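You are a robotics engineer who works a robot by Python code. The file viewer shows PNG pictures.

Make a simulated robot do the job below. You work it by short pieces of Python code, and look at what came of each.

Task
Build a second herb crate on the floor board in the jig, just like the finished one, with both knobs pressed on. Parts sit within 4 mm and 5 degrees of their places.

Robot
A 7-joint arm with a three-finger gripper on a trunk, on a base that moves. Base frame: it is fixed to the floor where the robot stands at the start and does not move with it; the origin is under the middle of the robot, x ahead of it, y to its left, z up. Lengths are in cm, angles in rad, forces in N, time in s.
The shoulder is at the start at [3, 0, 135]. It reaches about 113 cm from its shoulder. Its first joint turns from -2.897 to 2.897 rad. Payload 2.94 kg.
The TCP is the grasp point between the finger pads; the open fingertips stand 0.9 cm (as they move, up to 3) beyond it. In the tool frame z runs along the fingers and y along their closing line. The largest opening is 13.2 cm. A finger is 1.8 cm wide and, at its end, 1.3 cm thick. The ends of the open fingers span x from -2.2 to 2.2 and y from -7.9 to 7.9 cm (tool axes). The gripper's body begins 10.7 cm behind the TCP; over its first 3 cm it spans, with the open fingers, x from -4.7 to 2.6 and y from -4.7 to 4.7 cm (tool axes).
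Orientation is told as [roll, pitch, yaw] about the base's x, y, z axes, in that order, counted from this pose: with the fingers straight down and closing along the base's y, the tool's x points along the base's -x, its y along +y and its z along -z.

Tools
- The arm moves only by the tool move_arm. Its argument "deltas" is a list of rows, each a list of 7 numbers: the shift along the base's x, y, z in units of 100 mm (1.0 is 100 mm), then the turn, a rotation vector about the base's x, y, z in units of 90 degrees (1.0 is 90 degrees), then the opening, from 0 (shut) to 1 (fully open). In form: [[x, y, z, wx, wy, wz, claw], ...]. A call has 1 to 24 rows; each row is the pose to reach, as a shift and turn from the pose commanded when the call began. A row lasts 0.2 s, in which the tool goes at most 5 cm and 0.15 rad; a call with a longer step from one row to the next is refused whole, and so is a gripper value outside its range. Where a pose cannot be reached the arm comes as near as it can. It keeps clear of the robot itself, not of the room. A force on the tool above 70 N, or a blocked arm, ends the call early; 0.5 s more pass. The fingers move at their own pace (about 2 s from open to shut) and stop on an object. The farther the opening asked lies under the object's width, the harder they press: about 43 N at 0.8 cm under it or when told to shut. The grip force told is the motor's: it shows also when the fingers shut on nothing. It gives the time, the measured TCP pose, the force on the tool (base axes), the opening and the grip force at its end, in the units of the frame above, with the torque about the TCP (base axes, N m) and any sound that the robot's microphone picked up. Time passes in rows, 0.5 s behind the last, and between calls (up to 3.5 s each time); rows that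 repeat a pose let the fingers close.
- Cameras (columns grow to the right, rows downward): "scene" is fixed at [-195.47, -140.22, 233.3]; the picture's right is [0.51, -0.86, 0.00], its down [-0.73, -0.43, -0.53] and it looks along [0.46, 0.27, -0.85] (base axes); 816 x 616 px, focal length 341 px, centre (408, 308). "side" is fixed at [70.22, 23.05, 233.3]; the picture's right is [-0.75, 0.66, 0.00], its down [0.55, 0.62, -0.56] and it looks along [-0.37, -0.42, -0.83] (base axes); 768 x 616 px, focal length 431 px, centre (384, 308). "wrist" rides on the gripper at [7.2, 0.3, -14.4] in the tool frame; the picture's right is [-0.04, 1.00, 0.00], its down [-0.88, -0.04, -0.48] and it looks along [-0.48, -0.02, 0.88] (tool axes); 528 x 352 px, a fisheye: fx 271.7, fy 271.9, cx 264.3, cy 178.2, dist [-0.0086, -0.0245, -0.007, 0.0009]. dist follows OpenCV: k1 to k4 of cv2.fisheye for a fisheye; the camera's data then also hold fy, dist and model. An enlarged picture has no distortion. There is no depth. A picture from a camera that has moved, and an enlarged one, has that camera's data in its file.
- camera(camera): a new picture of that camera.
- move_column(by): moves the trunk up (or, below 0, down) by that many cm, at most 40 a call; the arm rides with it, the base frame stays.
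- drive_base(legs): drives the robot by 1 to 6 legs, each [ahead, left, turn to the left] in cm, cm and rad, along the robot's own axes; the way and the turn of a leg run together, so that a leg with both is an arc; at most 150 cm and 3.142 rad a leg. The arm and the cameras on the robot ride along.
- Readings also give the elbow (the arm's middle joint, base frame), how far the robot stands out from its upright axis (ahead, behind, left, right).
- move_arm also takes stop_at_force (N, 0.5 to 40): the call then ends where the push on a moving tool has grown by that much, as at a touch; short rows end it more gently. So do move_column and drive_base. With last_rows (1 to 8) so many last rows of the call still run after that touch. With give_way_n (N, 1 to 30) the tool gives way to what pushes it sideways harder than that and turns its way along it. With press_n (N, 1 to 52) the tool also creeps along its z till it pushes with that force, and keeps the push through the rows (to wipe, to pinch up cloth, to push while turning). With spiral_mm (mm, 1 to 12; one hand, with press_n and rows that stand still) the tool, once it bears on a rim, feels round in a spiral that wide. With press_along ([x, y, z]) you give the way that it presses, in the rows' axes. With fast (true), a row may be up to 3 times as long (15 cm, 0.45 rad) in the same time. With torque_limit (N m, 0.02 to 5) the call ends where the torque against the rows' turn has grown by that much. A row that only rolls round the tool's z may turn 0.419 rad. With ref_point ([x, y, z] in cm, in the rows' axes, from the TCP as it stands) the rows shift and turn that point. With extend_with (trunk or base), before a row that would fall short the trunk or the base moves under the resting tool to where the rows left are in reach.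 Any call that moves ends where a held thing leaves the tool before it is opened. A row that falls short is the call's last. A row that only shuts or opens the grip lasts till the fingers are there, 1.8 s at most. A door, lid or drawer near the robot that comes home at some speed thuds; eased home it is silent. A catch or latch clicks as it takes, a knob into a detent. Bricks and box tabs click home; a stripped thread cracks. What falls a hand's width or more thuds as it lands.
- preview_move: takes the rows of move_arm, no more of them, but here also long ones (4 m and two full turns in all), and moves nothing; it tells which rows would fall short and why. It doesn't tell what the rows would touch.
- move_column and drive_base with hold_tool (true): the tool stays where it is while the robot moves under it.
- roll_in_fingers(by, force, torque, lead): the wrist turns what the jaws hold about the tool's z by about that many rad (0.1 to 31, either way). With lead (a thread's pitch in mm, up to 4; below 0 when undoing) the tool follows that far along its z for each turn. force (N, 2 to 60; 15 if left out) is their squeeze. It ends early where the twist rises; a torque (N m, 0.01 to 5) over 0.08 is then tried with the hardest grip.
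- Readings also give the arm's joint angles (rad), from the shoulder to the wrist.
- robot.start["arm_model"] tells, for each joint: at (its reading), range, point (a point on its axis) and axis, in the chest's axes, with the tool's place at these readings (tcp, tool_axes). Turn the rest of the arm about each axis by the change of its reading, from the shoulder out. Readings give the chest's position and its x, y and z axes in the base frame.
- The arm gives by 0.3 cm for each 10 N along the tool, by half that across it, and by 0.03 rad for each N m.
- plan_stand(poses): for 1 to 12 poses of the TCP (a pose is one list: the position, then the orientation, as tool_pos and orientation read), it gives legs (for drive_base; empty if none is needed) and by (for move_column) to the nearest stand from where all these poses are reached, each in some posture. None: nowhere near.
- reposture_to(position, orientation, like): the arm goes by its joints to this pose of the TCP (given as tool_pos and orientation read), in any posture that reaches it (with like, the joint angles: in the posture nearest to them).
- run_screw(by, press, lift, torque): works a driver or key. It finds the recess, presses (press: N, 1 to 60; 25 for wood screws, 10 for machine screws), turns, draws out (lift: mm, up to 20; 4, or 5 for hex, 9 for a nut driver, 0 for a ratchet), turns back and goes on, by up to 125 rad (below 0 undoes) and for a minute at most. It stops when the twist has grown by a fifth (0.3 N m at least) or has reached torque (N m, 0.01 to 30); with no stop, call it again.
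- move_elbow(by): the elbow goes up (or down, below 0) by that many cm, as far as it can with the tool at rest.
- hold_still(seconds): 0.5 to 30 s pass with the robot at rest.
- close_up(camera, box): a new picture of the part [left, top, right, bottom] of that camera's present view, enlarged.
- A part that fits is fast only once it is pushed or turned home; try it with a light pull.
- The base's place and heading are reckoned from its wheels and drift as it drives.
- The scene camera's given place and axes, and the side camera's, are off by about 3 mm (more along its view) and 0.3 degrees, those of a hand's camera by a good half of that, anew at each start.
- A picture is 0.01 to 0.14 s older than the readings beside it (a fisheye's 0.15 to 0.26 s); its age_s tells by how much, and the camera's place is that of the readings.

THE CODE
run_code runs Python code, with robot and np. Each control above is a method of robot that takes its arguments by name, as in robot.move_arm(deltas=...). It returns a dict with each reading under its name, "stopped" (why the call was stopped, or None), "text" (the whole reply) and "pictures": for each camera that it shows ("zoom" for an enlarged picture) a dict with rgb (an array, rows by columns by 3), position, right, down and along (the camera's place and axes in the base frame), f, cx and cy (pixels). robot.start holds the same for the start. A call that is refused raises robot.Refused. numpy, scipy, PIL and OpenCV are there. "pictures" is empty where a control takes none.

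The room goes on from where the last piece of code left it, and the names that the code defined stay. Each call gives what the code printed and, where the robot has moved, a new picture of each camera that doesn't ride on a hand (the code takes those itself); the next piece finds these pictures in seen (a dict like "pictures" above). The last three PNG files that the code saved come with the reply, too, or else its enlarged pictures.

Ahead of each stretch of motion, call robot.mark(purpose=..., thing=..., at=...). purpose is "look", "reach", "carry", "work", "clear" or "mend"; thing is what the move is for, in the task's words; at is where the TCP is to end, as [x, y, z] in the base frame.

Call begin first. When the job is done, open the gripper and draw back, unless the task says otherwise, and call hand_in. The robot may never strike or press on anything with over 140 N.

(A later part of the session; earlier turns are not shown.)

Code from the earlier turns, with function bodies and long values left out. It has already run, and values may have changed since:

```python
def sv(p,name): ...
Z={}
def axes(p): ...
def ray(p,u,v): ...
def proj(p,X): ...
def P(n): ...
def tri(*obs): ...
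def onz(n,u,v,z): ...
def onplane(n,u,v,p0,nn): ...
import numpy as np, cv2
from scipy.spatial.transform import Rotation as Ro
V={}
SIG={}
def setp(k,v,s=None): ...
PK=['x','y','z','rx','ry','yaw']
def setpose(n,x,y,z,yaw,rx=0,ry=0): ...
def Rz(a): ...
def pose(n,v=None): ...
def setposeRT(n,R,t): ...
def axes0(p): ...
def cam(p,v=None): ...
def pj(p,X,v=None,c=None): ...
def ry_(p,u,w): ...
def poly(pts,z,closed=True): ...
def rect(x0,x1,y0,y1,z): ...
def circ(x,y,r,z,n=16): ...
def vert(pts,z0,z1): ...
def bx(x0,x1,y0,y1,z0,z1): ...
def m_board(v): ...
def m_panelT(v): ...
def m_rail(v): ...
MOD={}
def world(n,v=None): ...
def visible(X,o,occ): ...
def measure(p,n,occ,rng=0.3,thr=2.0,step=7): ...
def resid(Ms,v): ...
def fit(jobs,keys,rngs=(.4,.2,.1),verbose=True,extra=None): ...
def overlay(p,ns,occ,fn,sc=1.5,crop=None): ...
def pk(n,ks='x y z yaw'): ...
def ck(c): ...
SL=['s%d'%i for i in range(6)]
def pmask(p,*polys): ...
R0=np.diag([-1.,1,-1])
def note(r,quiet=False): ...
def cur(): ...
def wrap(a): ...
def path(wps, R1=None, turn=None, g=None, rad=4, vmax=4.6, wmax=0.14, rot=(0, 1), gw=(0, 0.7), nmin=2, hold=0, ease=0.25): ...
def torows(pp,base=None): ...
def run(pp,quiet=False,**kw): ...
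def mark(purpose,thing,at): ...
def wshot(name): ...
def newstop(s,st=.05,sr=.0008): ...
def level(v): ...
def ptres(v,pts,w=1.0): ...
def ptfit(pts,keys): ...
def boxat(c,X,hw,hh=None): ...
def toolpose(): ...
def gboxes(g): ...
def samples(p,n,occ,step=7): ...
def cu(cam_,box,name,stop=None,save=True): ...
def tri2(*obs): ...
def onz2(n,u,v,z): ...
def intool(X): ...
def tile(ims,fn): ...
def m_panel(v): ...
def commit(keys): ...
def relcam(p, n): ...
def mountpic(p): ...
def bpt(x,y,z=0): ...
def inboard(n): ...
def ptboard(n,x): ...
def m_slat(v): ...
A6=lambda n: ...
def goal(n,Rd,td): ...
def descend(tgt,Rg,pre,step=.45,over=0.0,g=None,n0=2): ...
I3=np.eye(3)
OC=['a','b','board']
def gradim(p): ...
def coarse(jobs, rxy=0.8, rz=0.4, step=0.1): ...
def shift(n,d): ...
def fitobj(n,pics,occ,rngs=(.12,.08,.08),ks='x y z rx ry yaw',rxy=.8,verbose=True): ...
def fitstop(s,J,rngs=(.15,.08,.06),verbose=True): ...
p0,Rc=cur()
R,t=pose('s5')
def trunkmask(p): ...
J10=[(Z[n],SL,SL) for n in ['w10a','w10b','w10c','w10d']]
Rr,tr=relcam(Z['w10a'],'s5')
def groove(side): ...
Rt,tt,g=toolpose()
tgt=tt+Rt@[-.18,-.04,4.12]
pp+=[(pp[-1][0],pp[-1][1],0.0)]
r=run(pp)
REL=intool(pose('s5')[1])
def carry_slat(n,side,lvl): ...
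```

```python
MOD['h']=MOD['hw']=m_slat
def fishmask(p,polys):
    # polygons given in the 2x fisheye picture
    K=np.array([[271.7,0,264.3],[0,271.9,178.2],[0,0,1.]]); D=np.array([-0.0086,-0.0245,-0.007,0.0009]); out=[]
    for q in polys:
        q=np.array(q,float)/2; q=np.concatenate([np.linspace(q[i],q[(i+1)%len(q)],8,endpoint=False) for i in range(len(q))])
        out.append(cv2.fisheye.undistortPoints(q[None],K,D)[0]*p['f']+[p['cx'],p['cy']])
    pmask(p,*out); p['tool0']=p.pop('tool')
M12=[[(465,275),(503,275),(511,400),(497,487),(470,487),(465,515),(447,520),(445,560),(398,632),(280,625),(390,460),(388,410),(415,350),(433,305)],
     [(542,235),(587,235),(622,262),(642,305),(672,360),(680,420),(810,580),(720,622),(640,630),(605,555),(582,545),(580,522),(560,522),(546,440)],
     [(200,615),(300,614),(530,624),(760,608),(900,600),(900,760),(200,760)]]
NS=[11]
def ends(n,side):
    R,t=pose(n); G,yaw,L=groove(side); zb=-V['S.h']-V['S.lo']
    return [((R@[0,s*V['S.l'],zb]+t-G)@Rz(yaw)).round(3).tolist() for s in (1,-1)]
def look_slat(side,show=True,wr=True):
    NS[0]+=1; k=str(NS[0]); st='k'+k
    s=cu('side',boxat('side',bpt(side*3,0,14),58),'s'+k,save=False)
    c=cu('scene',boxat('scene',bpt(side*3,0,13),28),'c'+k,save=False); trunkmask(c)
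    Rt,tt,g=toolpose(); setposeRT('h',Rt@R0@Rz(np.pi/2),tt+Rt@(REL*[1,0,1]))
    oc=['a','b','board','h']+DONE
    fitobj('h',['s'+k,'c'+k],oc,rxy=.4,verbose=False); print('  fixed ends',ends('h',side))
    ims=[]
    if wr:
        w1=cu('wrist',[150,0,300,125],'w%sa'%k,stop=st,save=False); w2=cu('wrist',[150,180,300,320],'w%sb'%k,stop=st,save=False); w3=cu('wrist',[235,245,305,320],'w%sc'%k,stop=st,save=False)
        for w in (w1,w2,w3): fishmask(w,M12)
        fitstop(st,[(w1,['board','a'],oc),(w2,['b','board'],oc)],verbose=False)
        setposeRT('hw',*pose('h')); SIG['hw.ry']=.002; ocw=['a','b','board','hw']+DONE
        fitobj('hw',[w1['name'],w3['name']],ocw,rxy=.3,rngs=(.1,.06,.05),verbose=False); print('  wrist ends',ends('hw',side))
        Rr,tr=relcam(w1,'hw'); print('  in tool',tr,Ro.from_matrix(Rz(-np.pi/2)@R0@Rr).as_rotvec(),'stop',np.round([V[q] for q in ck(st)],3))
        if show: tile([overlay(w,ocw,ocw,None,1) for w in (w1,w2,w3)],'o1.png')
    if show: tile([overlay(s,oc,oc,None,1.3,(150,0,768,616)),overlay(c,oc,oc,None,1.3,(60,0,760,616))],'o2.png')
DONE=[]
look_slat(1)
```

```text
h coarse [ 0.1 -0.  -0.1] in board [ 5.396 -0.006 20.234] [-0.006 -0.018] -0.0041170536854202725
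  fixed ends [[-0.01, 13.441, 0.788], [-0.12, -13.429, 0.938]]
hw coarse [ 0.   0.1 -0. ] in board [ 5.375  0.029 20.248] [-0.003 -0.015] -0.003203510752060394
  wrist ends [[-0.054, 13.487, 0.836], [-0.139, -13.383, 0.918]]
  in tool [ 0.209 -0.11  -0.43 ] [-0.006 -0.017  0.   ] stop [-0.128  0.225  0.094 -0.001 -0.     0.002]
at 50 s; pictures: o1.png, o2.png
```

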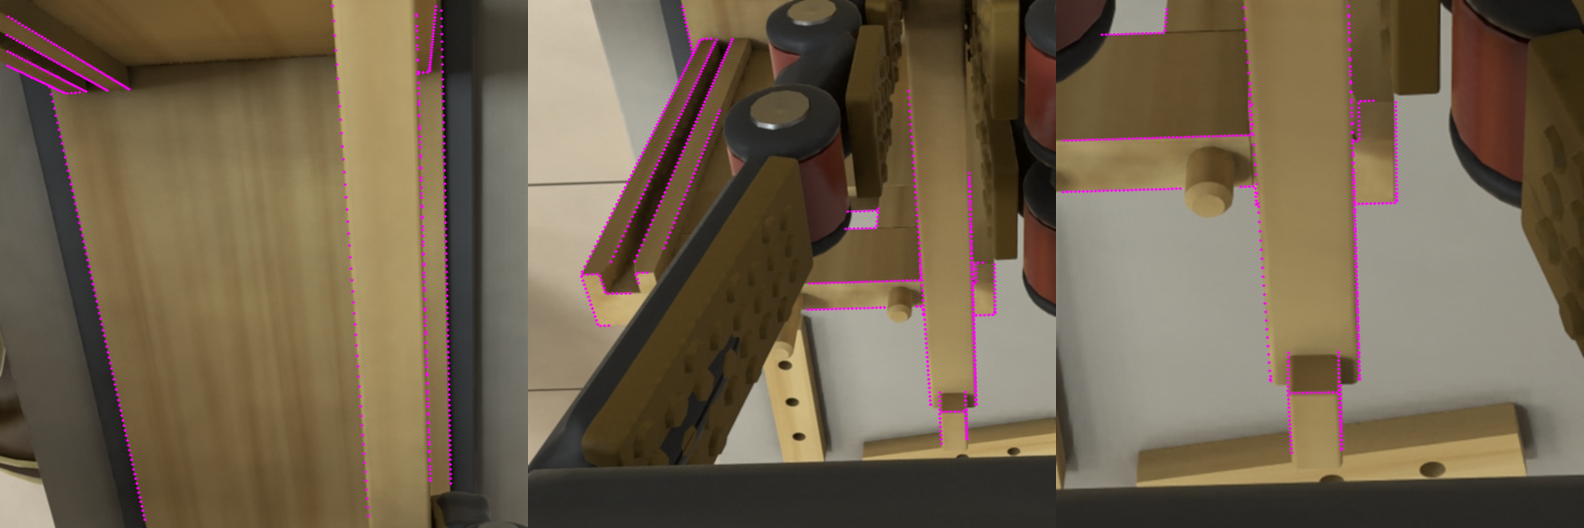

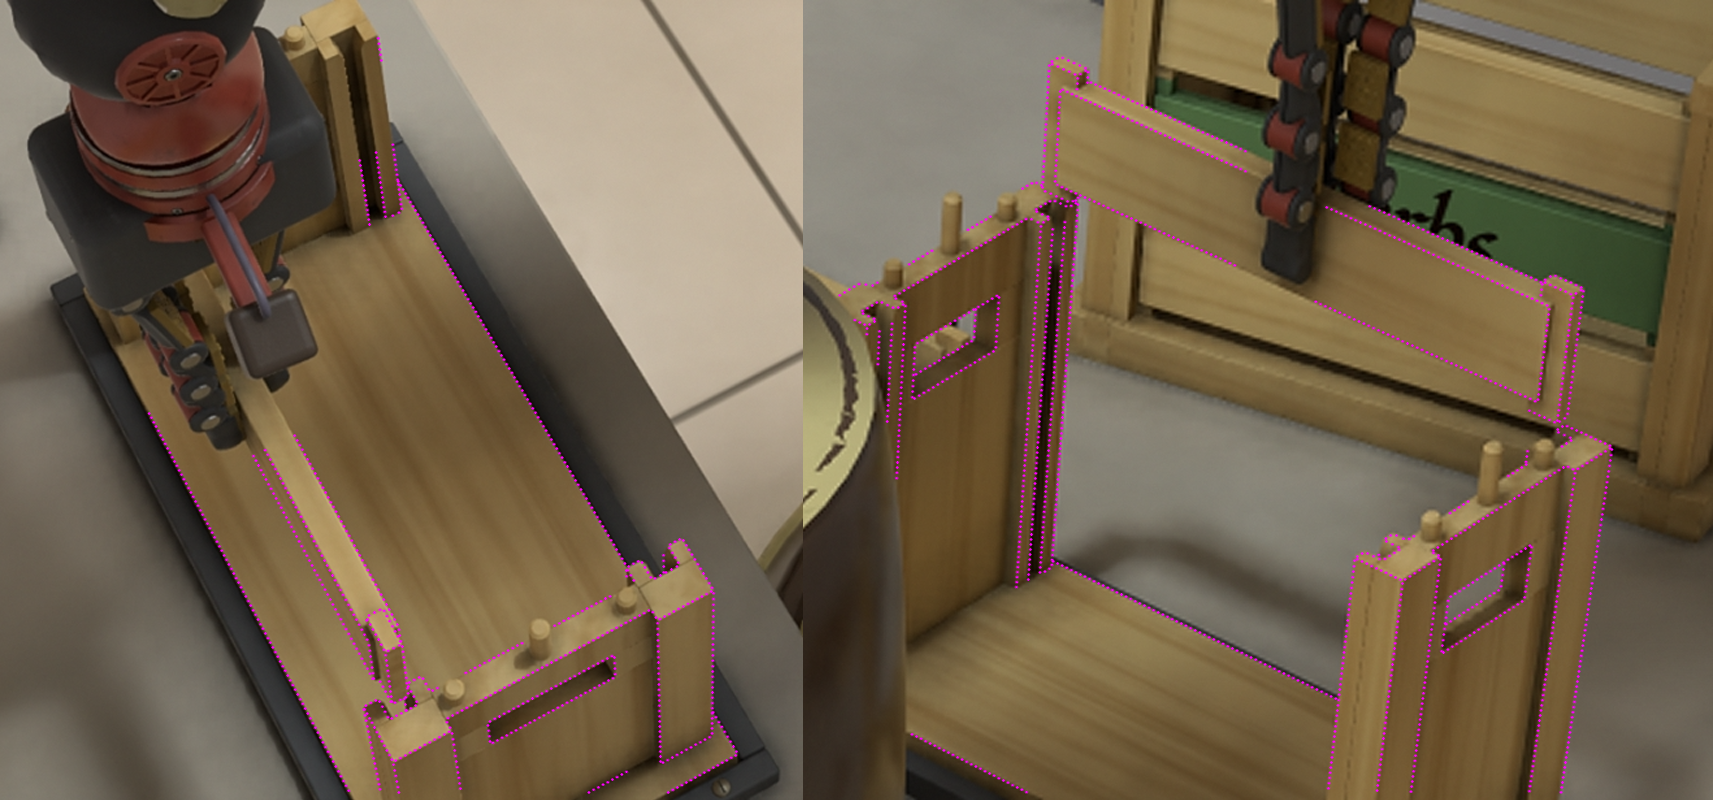

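```python
def insert_slat(side,lvl,thing='slat',wmix=.4):
    for k in PK: V['h.'+k]=(1-wmix)*V['h.'+k]+wmix*V['hw.'+k]
    G,yaw,L=groove(side); V['h.ry']*=.8
    tgt,Rg=goal('h',Rz(yaw),np.array([*G[:2],V['board.z']+4.28+4.9*lvl])); d=tgt-cur()[0]; print(d)
    mark('carry',thing,tgt)
    pre=-d[2]-.5
    pp=descend(tgt,Rg,pre,n0=2)[:2]; D=pp[-1][1]
    zs=list(pre-np.array([.35,.7,1.1,1.5])); n=int(np.ceil((zs[-1]-.6)/.8)); zs+=list(np.linspace(zs[-1],.6,n+1)[1:])+[.3,.05,-.15]
    pp+=[(d+[0,0,z],D,0) for z in zs]
    while len(pp)>24: pp.pop(10)
    r=run(pp,stop_at_force=7); print(tgt,len(pp)); return r
r=insert_slat(1,0)
look_slat(1,wr=False)
```

```text
[  0.132  -0.071 -15.959]
t 58.5 pos [42.89, -35.19, 92.14] ori [-0.017, 0.005, -1.773] F [-1.2, 0.4, -0.7] T [0.08, -0.01, -0.1] grip 1.21 43.0 stop: stopped in row 24: the force on the tool changed by as much as was asked; the commanded pose now lies on the row's line, as far along as the tool got
    ["joints allow a turn about the tool's z of: [1.571, -4.363]", "stopped in row 24: the force on the tool changed by as much as was asked; the commanded pose now lies on the row's line, as far along as the tool got"]
[ 42.782 -35.141  92.031] 24
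h coarse [-0.1 -0.3 -0.1] in board [ 5.558 -0.185  4.353] [0.002 0.001] 0.0027142654544337315
  fixed ends [[-0.021, 13.295, -14.991], [0.053, -13.575, -15.046]]
at 58 s; pictures: scene, side, o2.png
```

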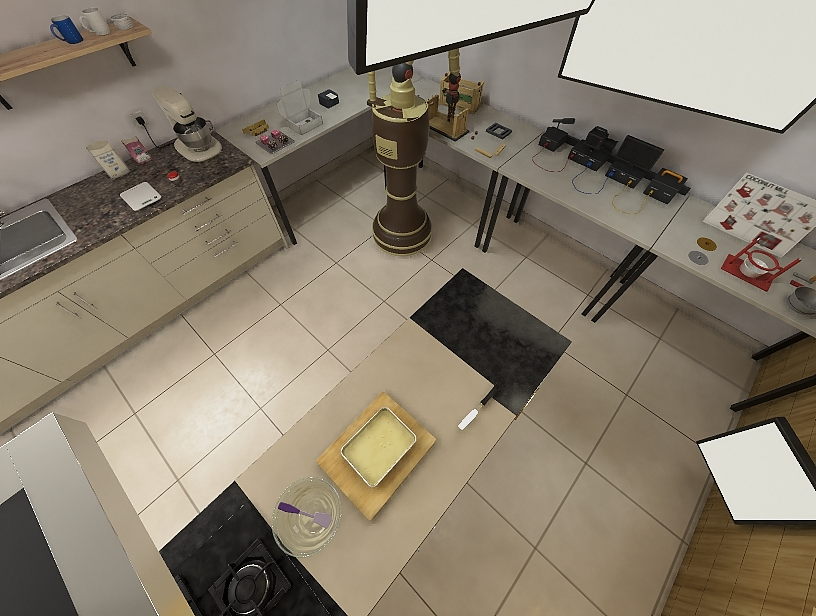

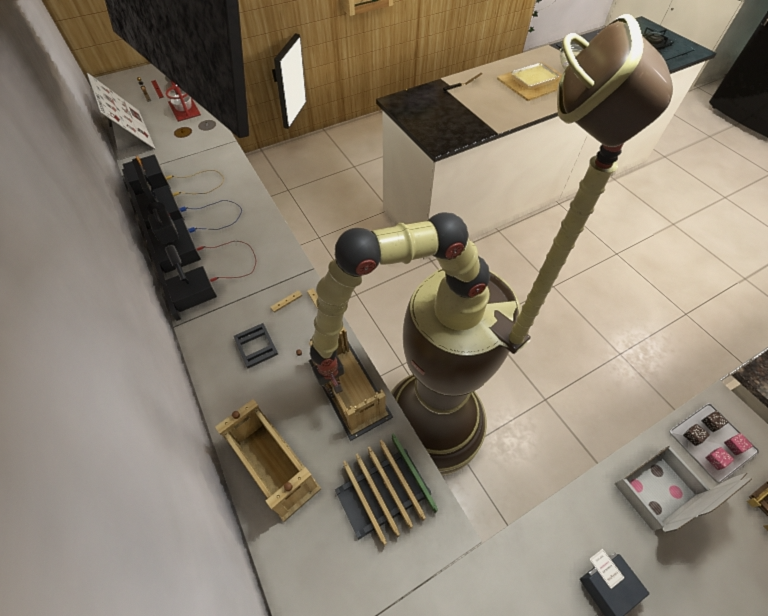

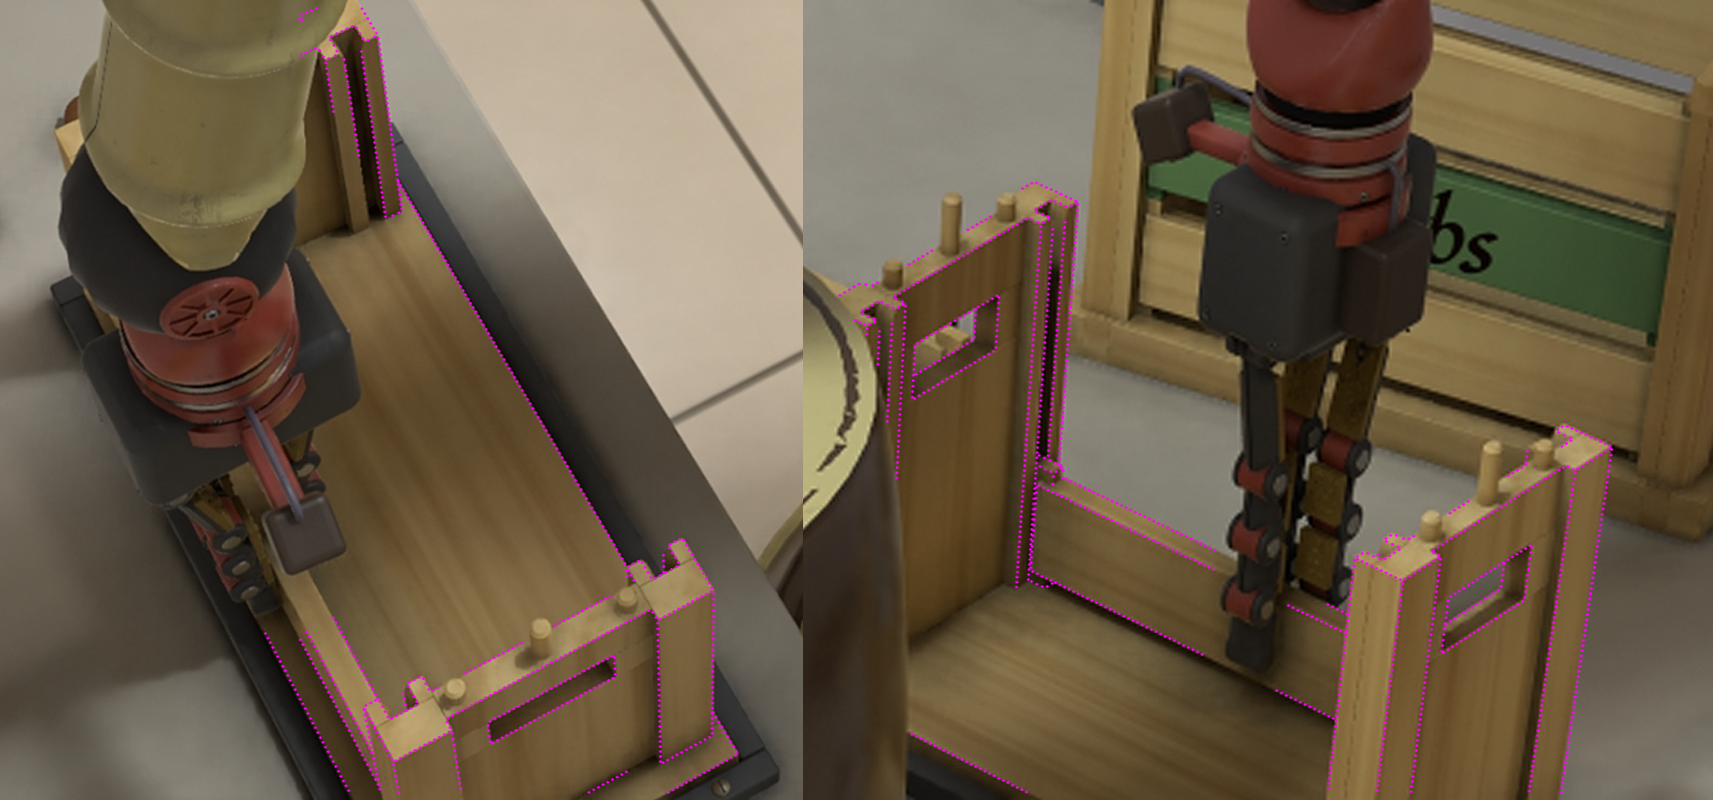

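```python
def release(thing,name=None,g=.225):
    if name:
        MOD[name]=MOD['h']; setposeRT(name,*pose('h')); DONE.append(name)
    p0,Rc=cur(); mark('clear',thing,[*p0[:2],110])
    return run([(np.zeros(3),I3,g)])
def reach_slat(n):
    p0,Rc=cur(); R,t=pose(n); tgt=t+[0,0,-.45]
    mark('reach','green slat' if n=='s0' else 'slat',tgt)
    ey=R@[0,1,0]; A=np.array([*p0[:2],111.5]); Bq=np.array([*t[:2],111.0]); Bq=Bq+(A-Bq)*.22
    pp=path([A,Bq,t+[0,0,10],tgt+[0,0,.1]],Rz(V[n+'.yaw']-np.pi/2),rad=5,rot=(.2,.7),ease=.27,hold=1); print(len(pp))
    r=run(pp); print(tgt)
    NS[0]+=1; k=str(NS[0]); st='k'+k
    w1=cu('wrist',[200,0,320,120],'w%sa'%k,stop=st,save=False); w3=cu('wrist',[235,245,305,320],'w%sc'%k,stop=st,save=False)
    fishmask(w3,M12[2:])
    setposeRT('hw',R,t); SIG['hw.ry']=.002; SIG['hw.rx']=.004
    fitobj('hw',[w1['name'],w3['name']],[],rxy=.5,rngs=(.1,.06,.05),verbose=False)
    Rr,tr=relcam(w1,'hw'); print('  in tool',tr,Ro.from_matrix(Rz(-np.pi/2)@R0@Rr).as_rotvec(),'by reading',intool(t))
    tile([overlay(w,['hw'],[],None,1) for w in (w1,w3)],'o1.png')
    return tr,intool(t)
def check_panels():
    NS[0]+=1; k=str(NS[0])
    s=cu('side',boxat('side',bpt(0,0,8),64),'s'+k,save=False); c=cu('scene',boxat('scene',bpt(0,0,8),30),'c'+k,save=False); trunkmask(c)
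    oc=['a','b','board']+DONE
    tile([overlay(s,oc,oc,None,1.2),overlay(c,oc,oc,None,1.2,(100,0,760,616))],'o3.png')
release('slat','d0')
tr,tr2=reach_slat('s4'); check_panels()
```

```text
t 59.4 pos [42.86, -35.27, 92.02] ori [-0.017, 0.005, -1.773] F [-0.5, 0.7, 0.0] T [0.0, 0.0, -0.01] grip 2.98 0.0 stop: None
    ['mean force: [-0.41, 0.1, 0.26]', "joints allow a turn about the tool's z of: [1.571, -4.363]"]
21
t 64.8 pos [58.35, -0.35, 90.85] ori [-0.001, 0.001, -1.781] F [-0.7, -0.8, 0.5] T [0.03, 0.0, -0.01] grip 2.98 0.0 stop: None
    ["joints allow a turn about the tool's z of: [0.873, -5.061]"]
[58.213 -0.448 90.489]
hw coarse [ 0.1 -0.  -0. ] in board [13.567 37.213  2.937] [0.001 0.   ] -4.341670568433234e-05
  in tool [ 0.043 -0.145 -0.179] [-0.003  0.002  0.003] by reading [-0.124 -0.114 -0.089]
at 65 s; pictures: scene, side, o1.png, o3.png
```

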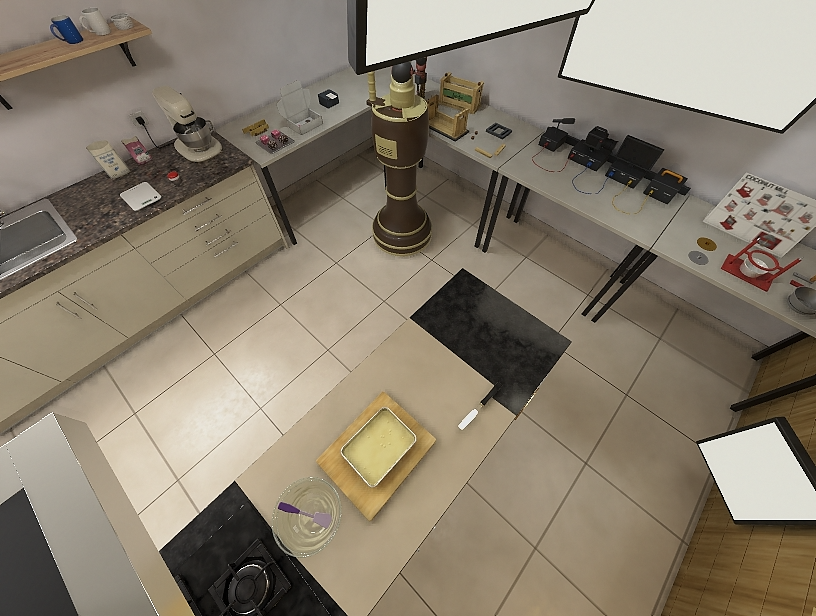

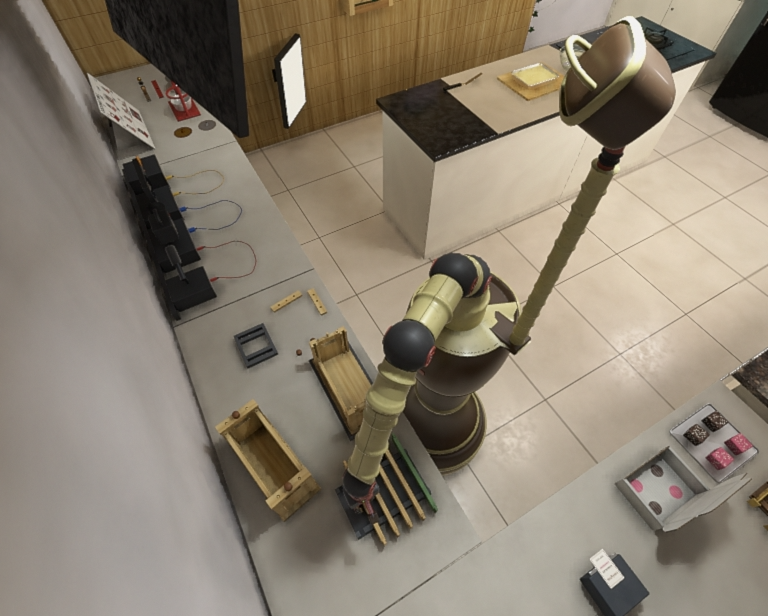

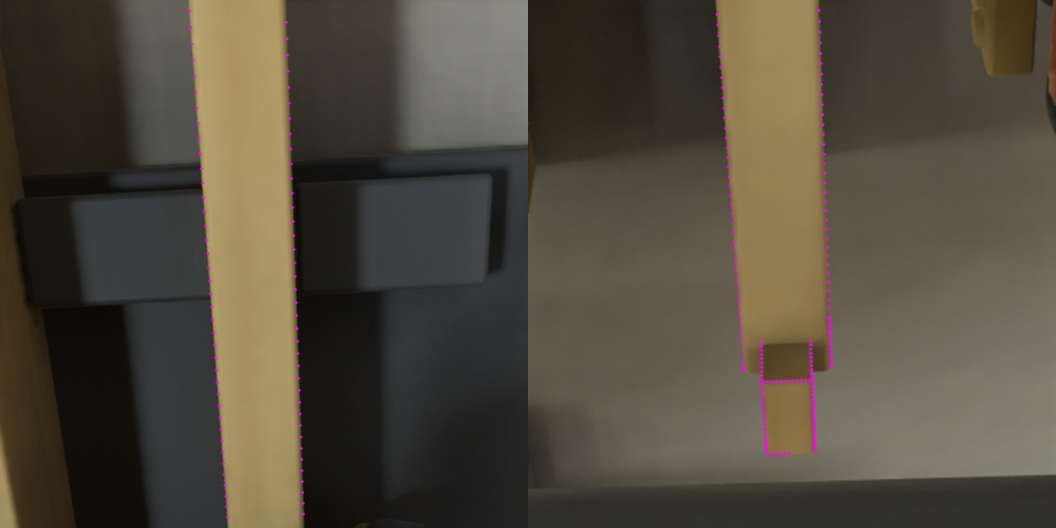

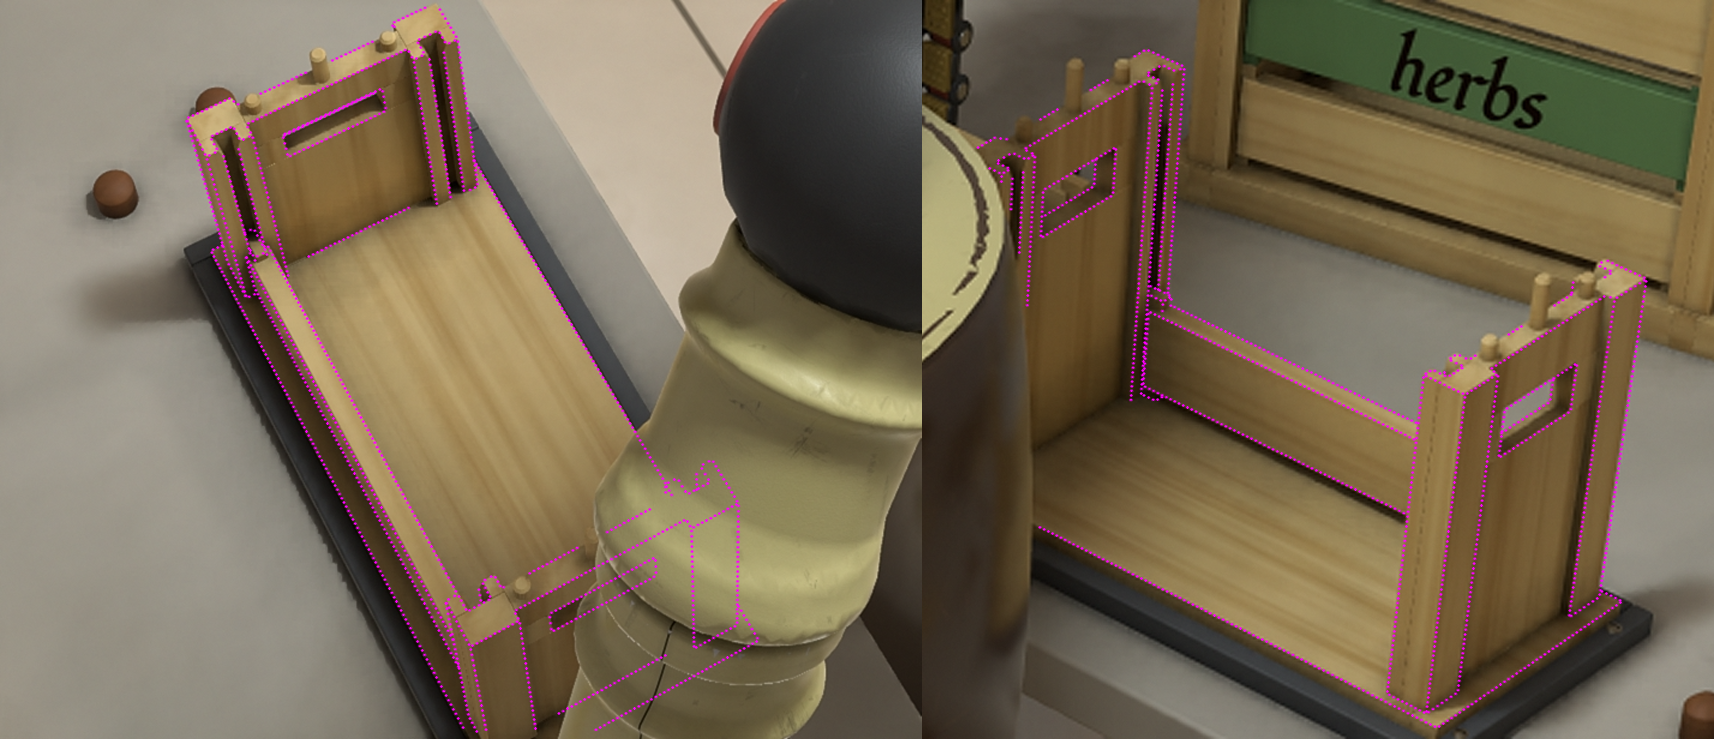

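```python
def grip_slat(n,tr):
    global REL
    Rt,tt,g=toolpose(); d=np.array([0,tr[1]+.08,tr[2]+.45]); dw=Rt@d
    pp=([(dw,I3,.14)] if np.linalg.norm(d)>.12 else [])+[(dw if np.linalg.norm(d)>.12 else np.zeros(3),I3,0.0)]
    r=run(pp)
    assert 1.0<r['grip_width']<1.4 and r['finger_force']>25
    REL=intool(pose(n)[1]); print(REL); REL[1]=0.0
grip_slat('s4',tr)
carry_slat('s4',1,1)
look_slat(1)
```

```text
t 66.0 pos [58.13, -0.36, 90.61] ori [-0.001, 0.0, -1.781] F [1.3, 0.2, 0.8] T [0.05, 0.01, 0.0] grip 1.19 41.9 stop: None
    ["joints allow a turn about the tool's z of: [0.873, -5.061]"]
[-0.069  0.099 -0.329]
20
t 70.6 pos [43.0, -35.26, 107.9] ori [-0.004, 0.001, -1.771] F [0.0, 0.7, -0.4] T [0.0, 0.02, -0.01] grip 1.19 42.6 stop: None
    ['mean force: [-0.16, -0.03, -1.0]', "joints allow a turn about the tool's z of: [1.571, -4.363]"]
[ 42.855 -35.006 107.998]
h coarse [-0.1  0.1 -0. ] in board [ 5.628 -0.173 20.09 ] [-0.     0.002] 0.00336874570852752
  fixed ends [[0.035, 13.296, 0.713], [0.127, -13.574, 0.725]]
hw coarse [ 0.  -0.2 -0.2] in board [ 5.664 -0.076 20.044] [-0.004  0.002] 0.004482982988472694
  wrist ends [[0.058, 13.375, 0.613], [0.18, -13.494, 0.733]]
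  in tool [ 0.205 -0.08  -0.322] [-0.006 -0.     0.001] stop [ 0.01   0.192  0.101 -0.002 -0.001  0.003]
at 71 s; pictures: scene, side, o1.png, o2.png
```

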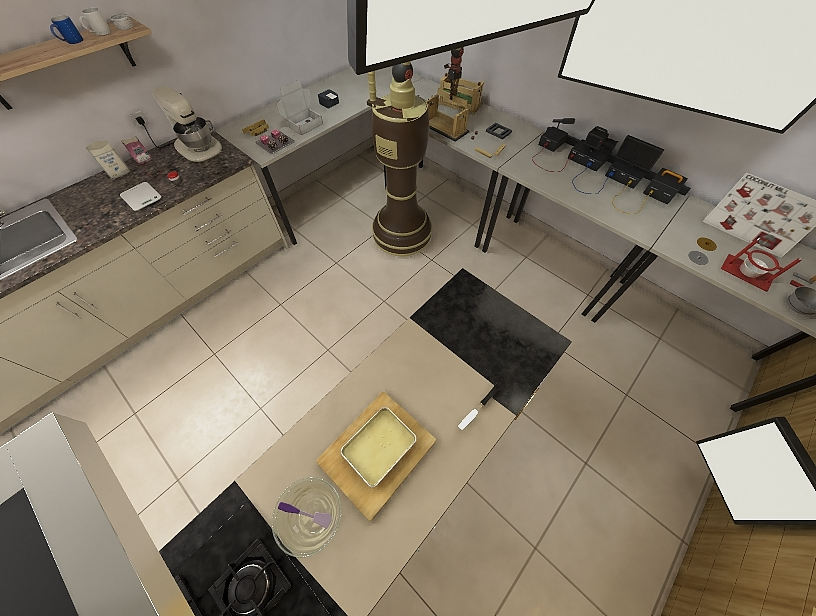

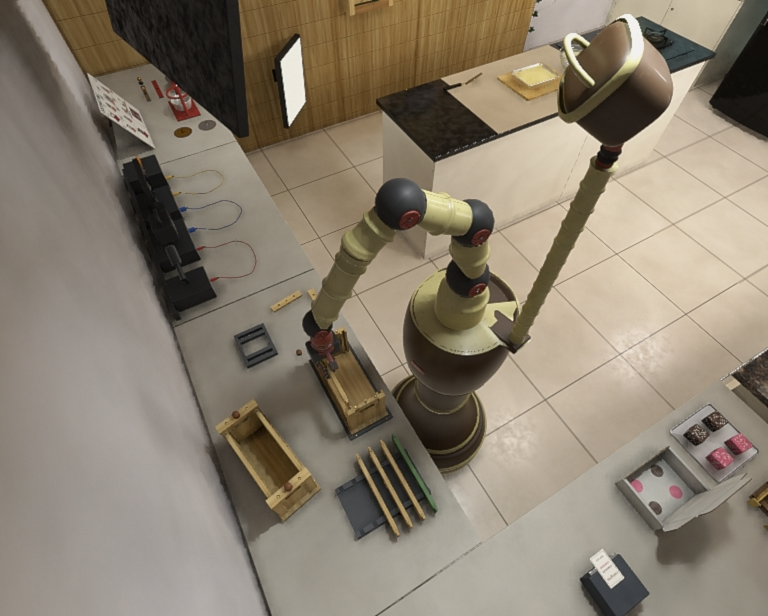

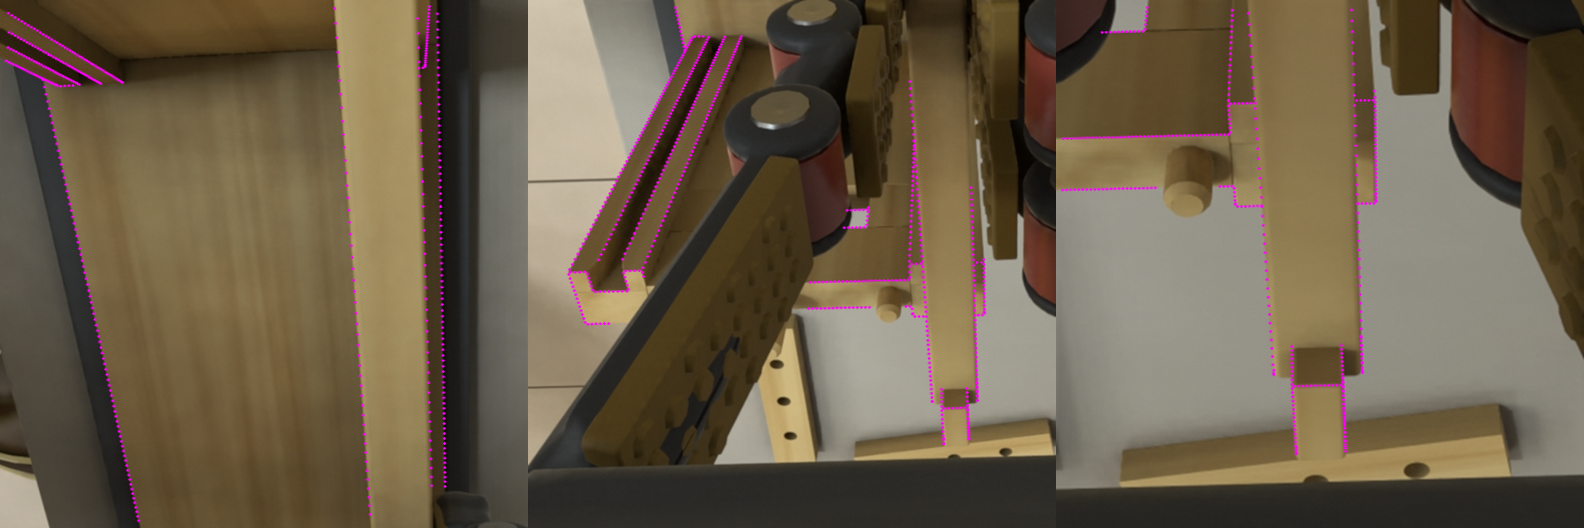

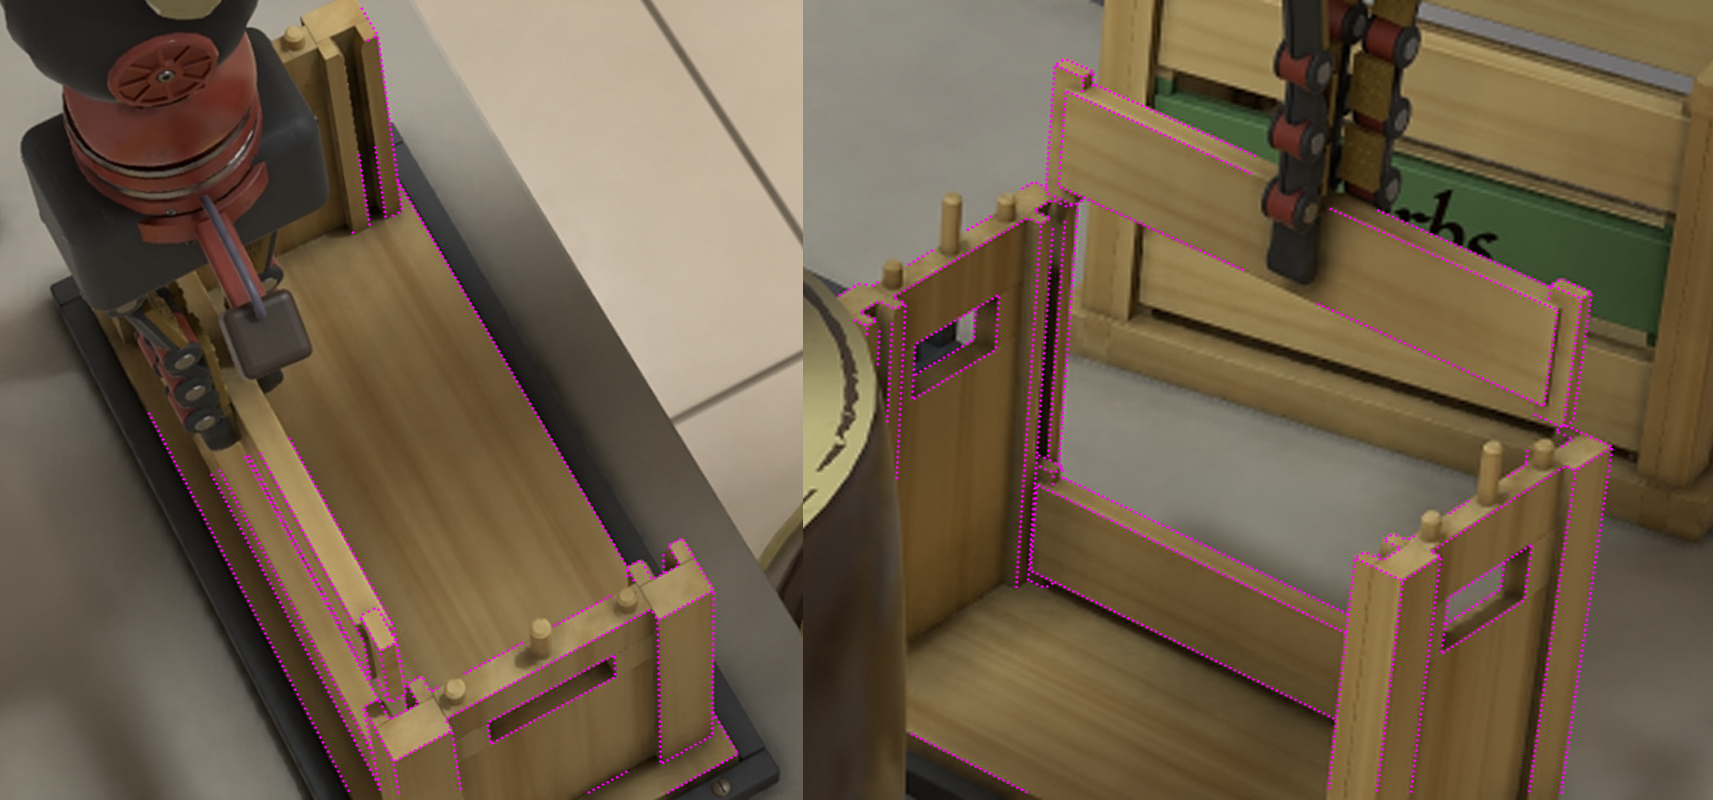

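```python
r=insert_slat(1,1)
look_slat(1,wr=False)
```

```text
[ -0.082   0.118 -10.892]
t 76.5 pos [42.8, -35.07, 97.21] ori [-0.004, 0.001, -1.771] F [-0.7, 0.4, 1.3] T [-0.09, -0.02, -0.06] grip 1.19 42.9 stop: stopped in row 20: the force on the tool changed by as much as was asked; the commanded pose now lies on the row's line, as far along as the tool got
    ["joints allow a turn about the tool's z of: [1.571, -4.363]", "stopped in row 20: the force on the tool changed by as much as was asked; the commanded pose now lies on the row's line, as far along as the tool got"]
[ 42.918 -35.142  97.008] 20
h coarse [-0.  -0.1 -0. ] in board [ 5.506 -0.034  9.364] [-0.     0.001] 0.002216430712861762
  fixed ends [[-0.064, 13.436, -10.012], [-0.002, -13.434, -10.004]]
at 76 s; pictures: scene, side, o2.png
```

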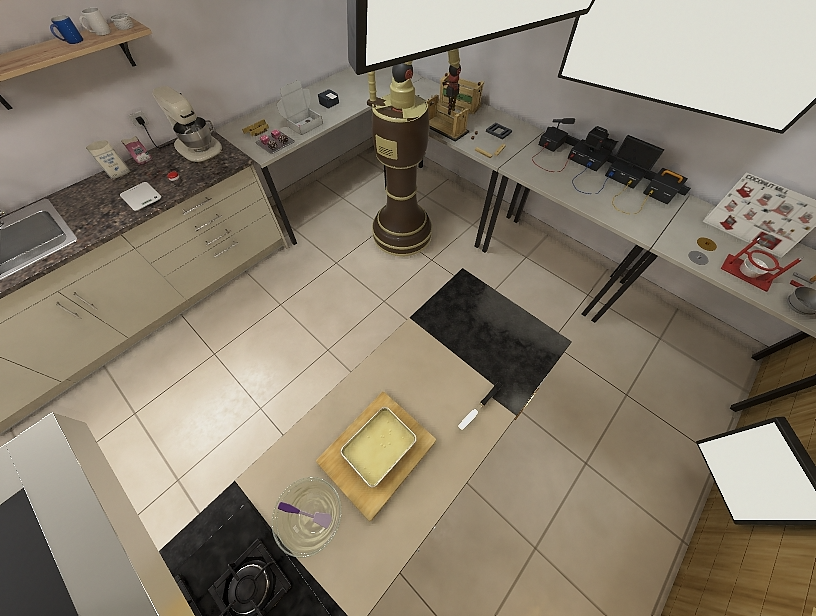

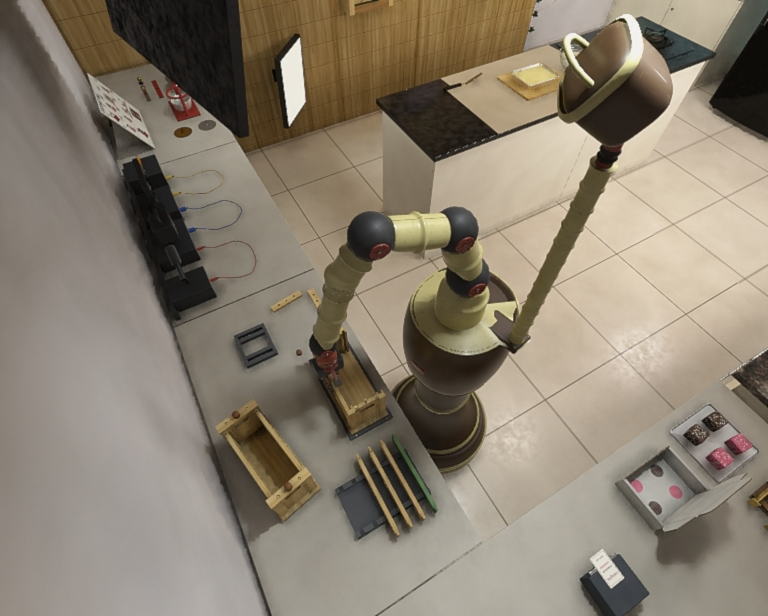

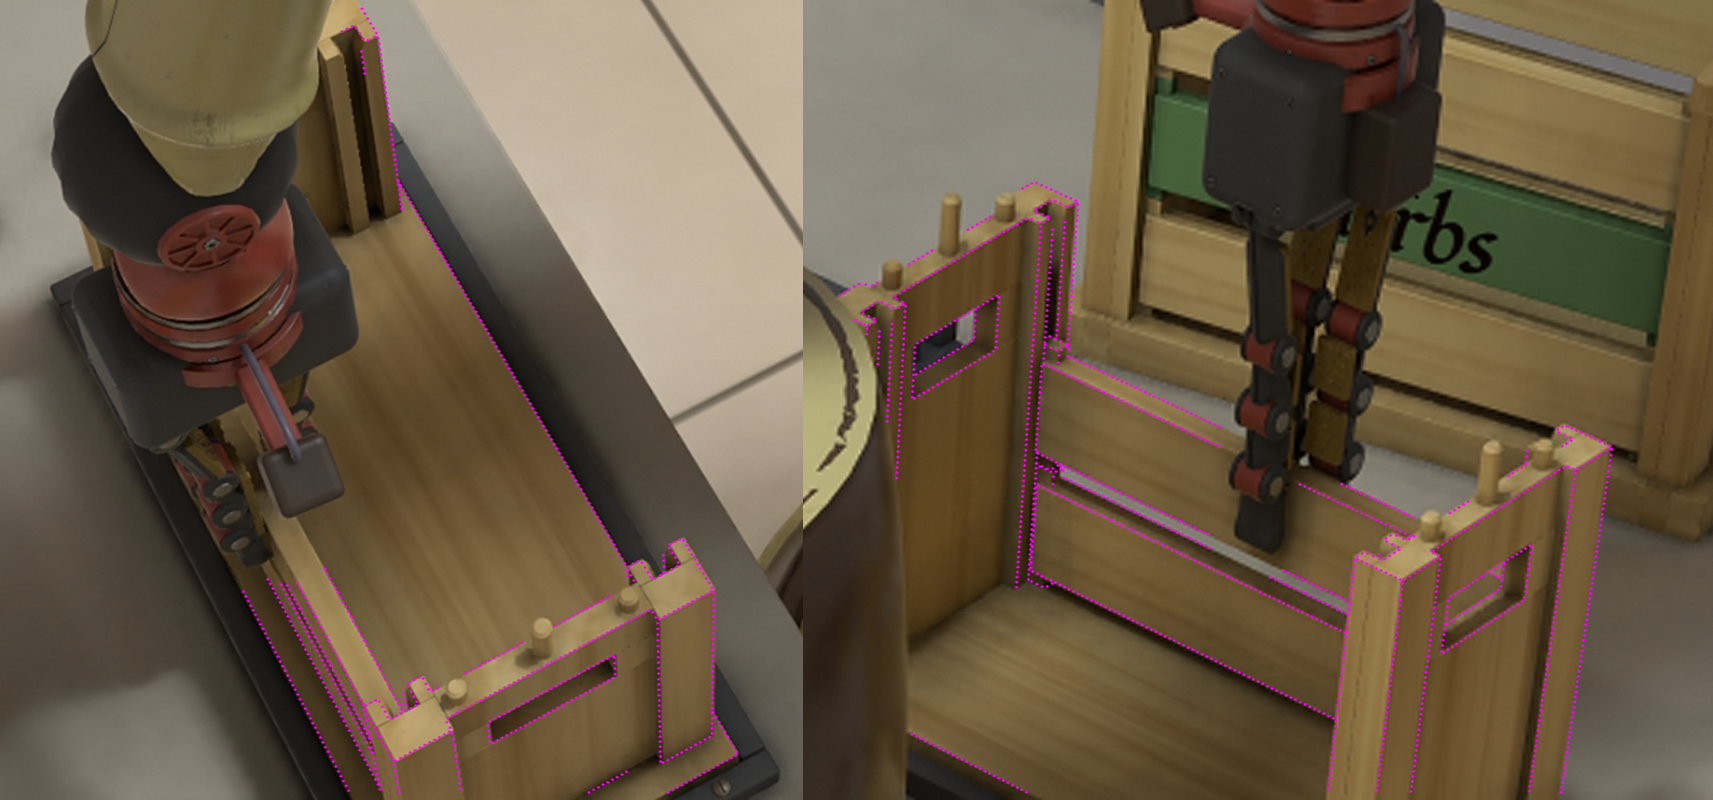

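```python
def insert_slat(side,lvl,thing='slat',wmix=.4):
    for k in PK: V['h.'+k]=(1-wmix)*V['h.'+k]+wmix*V['hw.'+k]
    G,yaw,L=groove(side); V['h.ry']*=.8
    tgt,Rg=goal('h',Rz(yaw),np.array([*G[:2],V['board.z']+4.33+5.0*lvl])); d=tgt-cur()[0]; print(d)
    mark('carry',thing,tgt)
    pre=-d[2]-.4
    pp=descend(tgt,Rg,pre,n0=2)[:2]; D=pp[-1][1]
    zs=list(pre-np.array([.35,.7,1.1,1.5])); n=int(np.ceil((zs[-1]-.6)/.8)); zs+=list(np.linspace(zs[-1],.6,n+1)[1:])+[.3,.05,-.18]
    pp+=[(d+[0,0,z],D,0) for z in zs]
    while len(pp)>24: pp.pop(10)
    r=run(pp,stop_at_force=7); print(tgt,len(pp)); return r
def look_slat(side,show=True,wr=True):
    NS[0]+=1; k=str(NS[0]); st='k'+k
    s=cu('side',boxat('side',bpt(side*2,0,13),62),'s'+k,save=False)
    c=cu('scene',boxat('scene',bpt(side*2,0,13),28),'c'+k,save=False); trunkmask(c)
    Rt,tt,g=toolpose(); setposeRT('h',Rt@R0@Rz(np.pi/2),tt+Rt@(REL*[1,0,1]))
    oc=['a','b','board','h']+DONE
    fitobj('h',['s'+k,'c'+k],oc,rxy=.4,verbose=False)
    ks=pk('a','x y rx yaw')+pk('b','x y rx yaw')+pk('board','x y yaw'); commit(ks)
    for q in ks: SIG[q]=.05 if q[-2:] in('.x','.y') else .003
    fit([(s,['a','b','board'],oc),(c,['a','b','board'],oc)],ks,rngs=(.15,.1),verbose=False); print('a',*inboard('a'),'b',*inboard('b'),[round(V[q],3) for q in pk('board')])
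    print('  fixed ends',ends('h',side),groove(side)[2])
    if wr:
        x0=150 if side>0 else 225
        w1=cu('wrist',[x0,0,x0+150,125],'w%sa'%k,stop=st,save=False); w2=cu('wrist',[x0+5,180,x0+160,320],'w%sb'%k,stop=st,save=False); w3=cu('wrist',[235,245,305,320],'w%sc'%k,stop=st,save=False)
        for w in (w1,w2,w3): fishmask(w,M12)
        fitstop(st,[(w1,['board','a'],oc),(w2,['b','board'],oc)],verbose=False)
        setposeRT('hw',*pose('h')); SIG['hw.ry']=.002; ocw=['a','b','board','hw']+DONE
        fitobj('hw',[w1['name'],w3['name']],ocw,rxy=.3,rngs=(.1,.06,.05),verbose=False); print('  wrist ends',ends('hw',side))
        Rr,tr=relcam(w1,'hw'); print('  in tool',tr,Ro.from_matrix(Rz(-np.pi/2)@R0@Rr).as_rotvec(),'stop',np.round([V[q] for q in ck(st)],3))
        if show: tile([overlay(w,ocw,ocw,None,.8) for w in (w1,w2,w3)],'o1.png')
    if show: tile([overlay(s,oc,oc,None,1.1,(130,0,768,616)),overlay(c,oc,oc,None,1.1,(60,0,790,616))],'o2.png')
release('slat','d1')
tr,tr2=reach_slat('s3')
assert abs(tr[1]-tr2[1])<.3 and abs(tr[2]-tr2[2])<.5
grip_slat('s3',tr)
carry_slat('s3',1,2)
look_slat(1)
```

```text
t 77.2 pos [42.84, -35.09, 97.23] ori [-0.004, 0.001, -1.771] F [-0.1, -0.8, 0.7] T [-0.02, -0.04, -0.01] grip 2.99 0.1 stop: None
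    ['mean force: [-0.09, 0.05, 0.45]', "joints allow a turn about the tool's z of: [1.571, -4.363]"]
19
t 82.0 pos [53.76, 0.59, 90.7] ori [0.0, 0.001, -1.78] F [0.0, 1.1, 0.2] T [0.01, 0.0, -0.01] grip 2.99 0.1 stop: None
    ["joints allow a turn about the tool's z of: [0.873, -5.061]"]
[53.813  0.487 90.488]
hw coarse [0.1 0.2 0.1] in board [ 9.031 37.139  2.833] [ 0.001 -0.   ] -0.00036398029306602443
  in tool [ 0.004 -0.077 -0.34 ] [-0.001  0.003  0.003] by reading [-0.089  0.073 -0.238]
t 83.4 pos [53.78, 0.63, 90.7] ori [0.0, 0.001, -1.78] F [0.4, 0.5, -0.4] T [0.04, -0.01, -0.01] grip 1.21 42.4 stop: None
    ['mean force: [0.12, -0.16, 0.08]', "joints allow a turn about the tool's z of: [0.873, -5.061]"]
[-0.132  0.062 -0.238]
19
t 88.1 pos [42.9, -35.06, 108.18] ori [0.001, -0.001, -1.782] F [0.4, -0.2, -2.0] T [-0.01, 0.0, 0.0] grip 1.21 42.9 stop: None
    ['mean force: [-0.06, -0.06, -0.91]', "joints allow a turn about the tool's z of: [1.571, -4.363]"]
[ 42.868 -34.943 108.089]
h coarse [-0.   0.1 -0. ] in board [ 5.529 -0.045 20.339] [-0.002 -0.013] -0.006067158721704709
a [-0.031 13.975 15.1  ] [-0.003  0.   ] 0.0019912412853585154 b [  0.045 -13.966  15.08 ] [-0.001  0.   ] 3.137206536973077 [37.416, -33.899, 88.159, -0.206]
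  fixed ends [[0.22, 13.379, 0.942], [-0.043, -13.49, 0.993]] 27.175484990347993
hw coarse [ 0.  -0.3 -0.2] in board [ 5.594 -0.109 20.234] [-0.006 -0.014] -0.006129828746842753
  wrist ends [[0.266, 13.302, 0.788], [0.023, -13.566, 0.938]]
  in tool [ 0.078 -0.088 -0.277] [-0.006 -0.011  0.001] stop [-0.036  0.249  0.294 -0.001 -0.001  0.001]
at 88 s; pictures: scene, side, o1.png, o2.png
```

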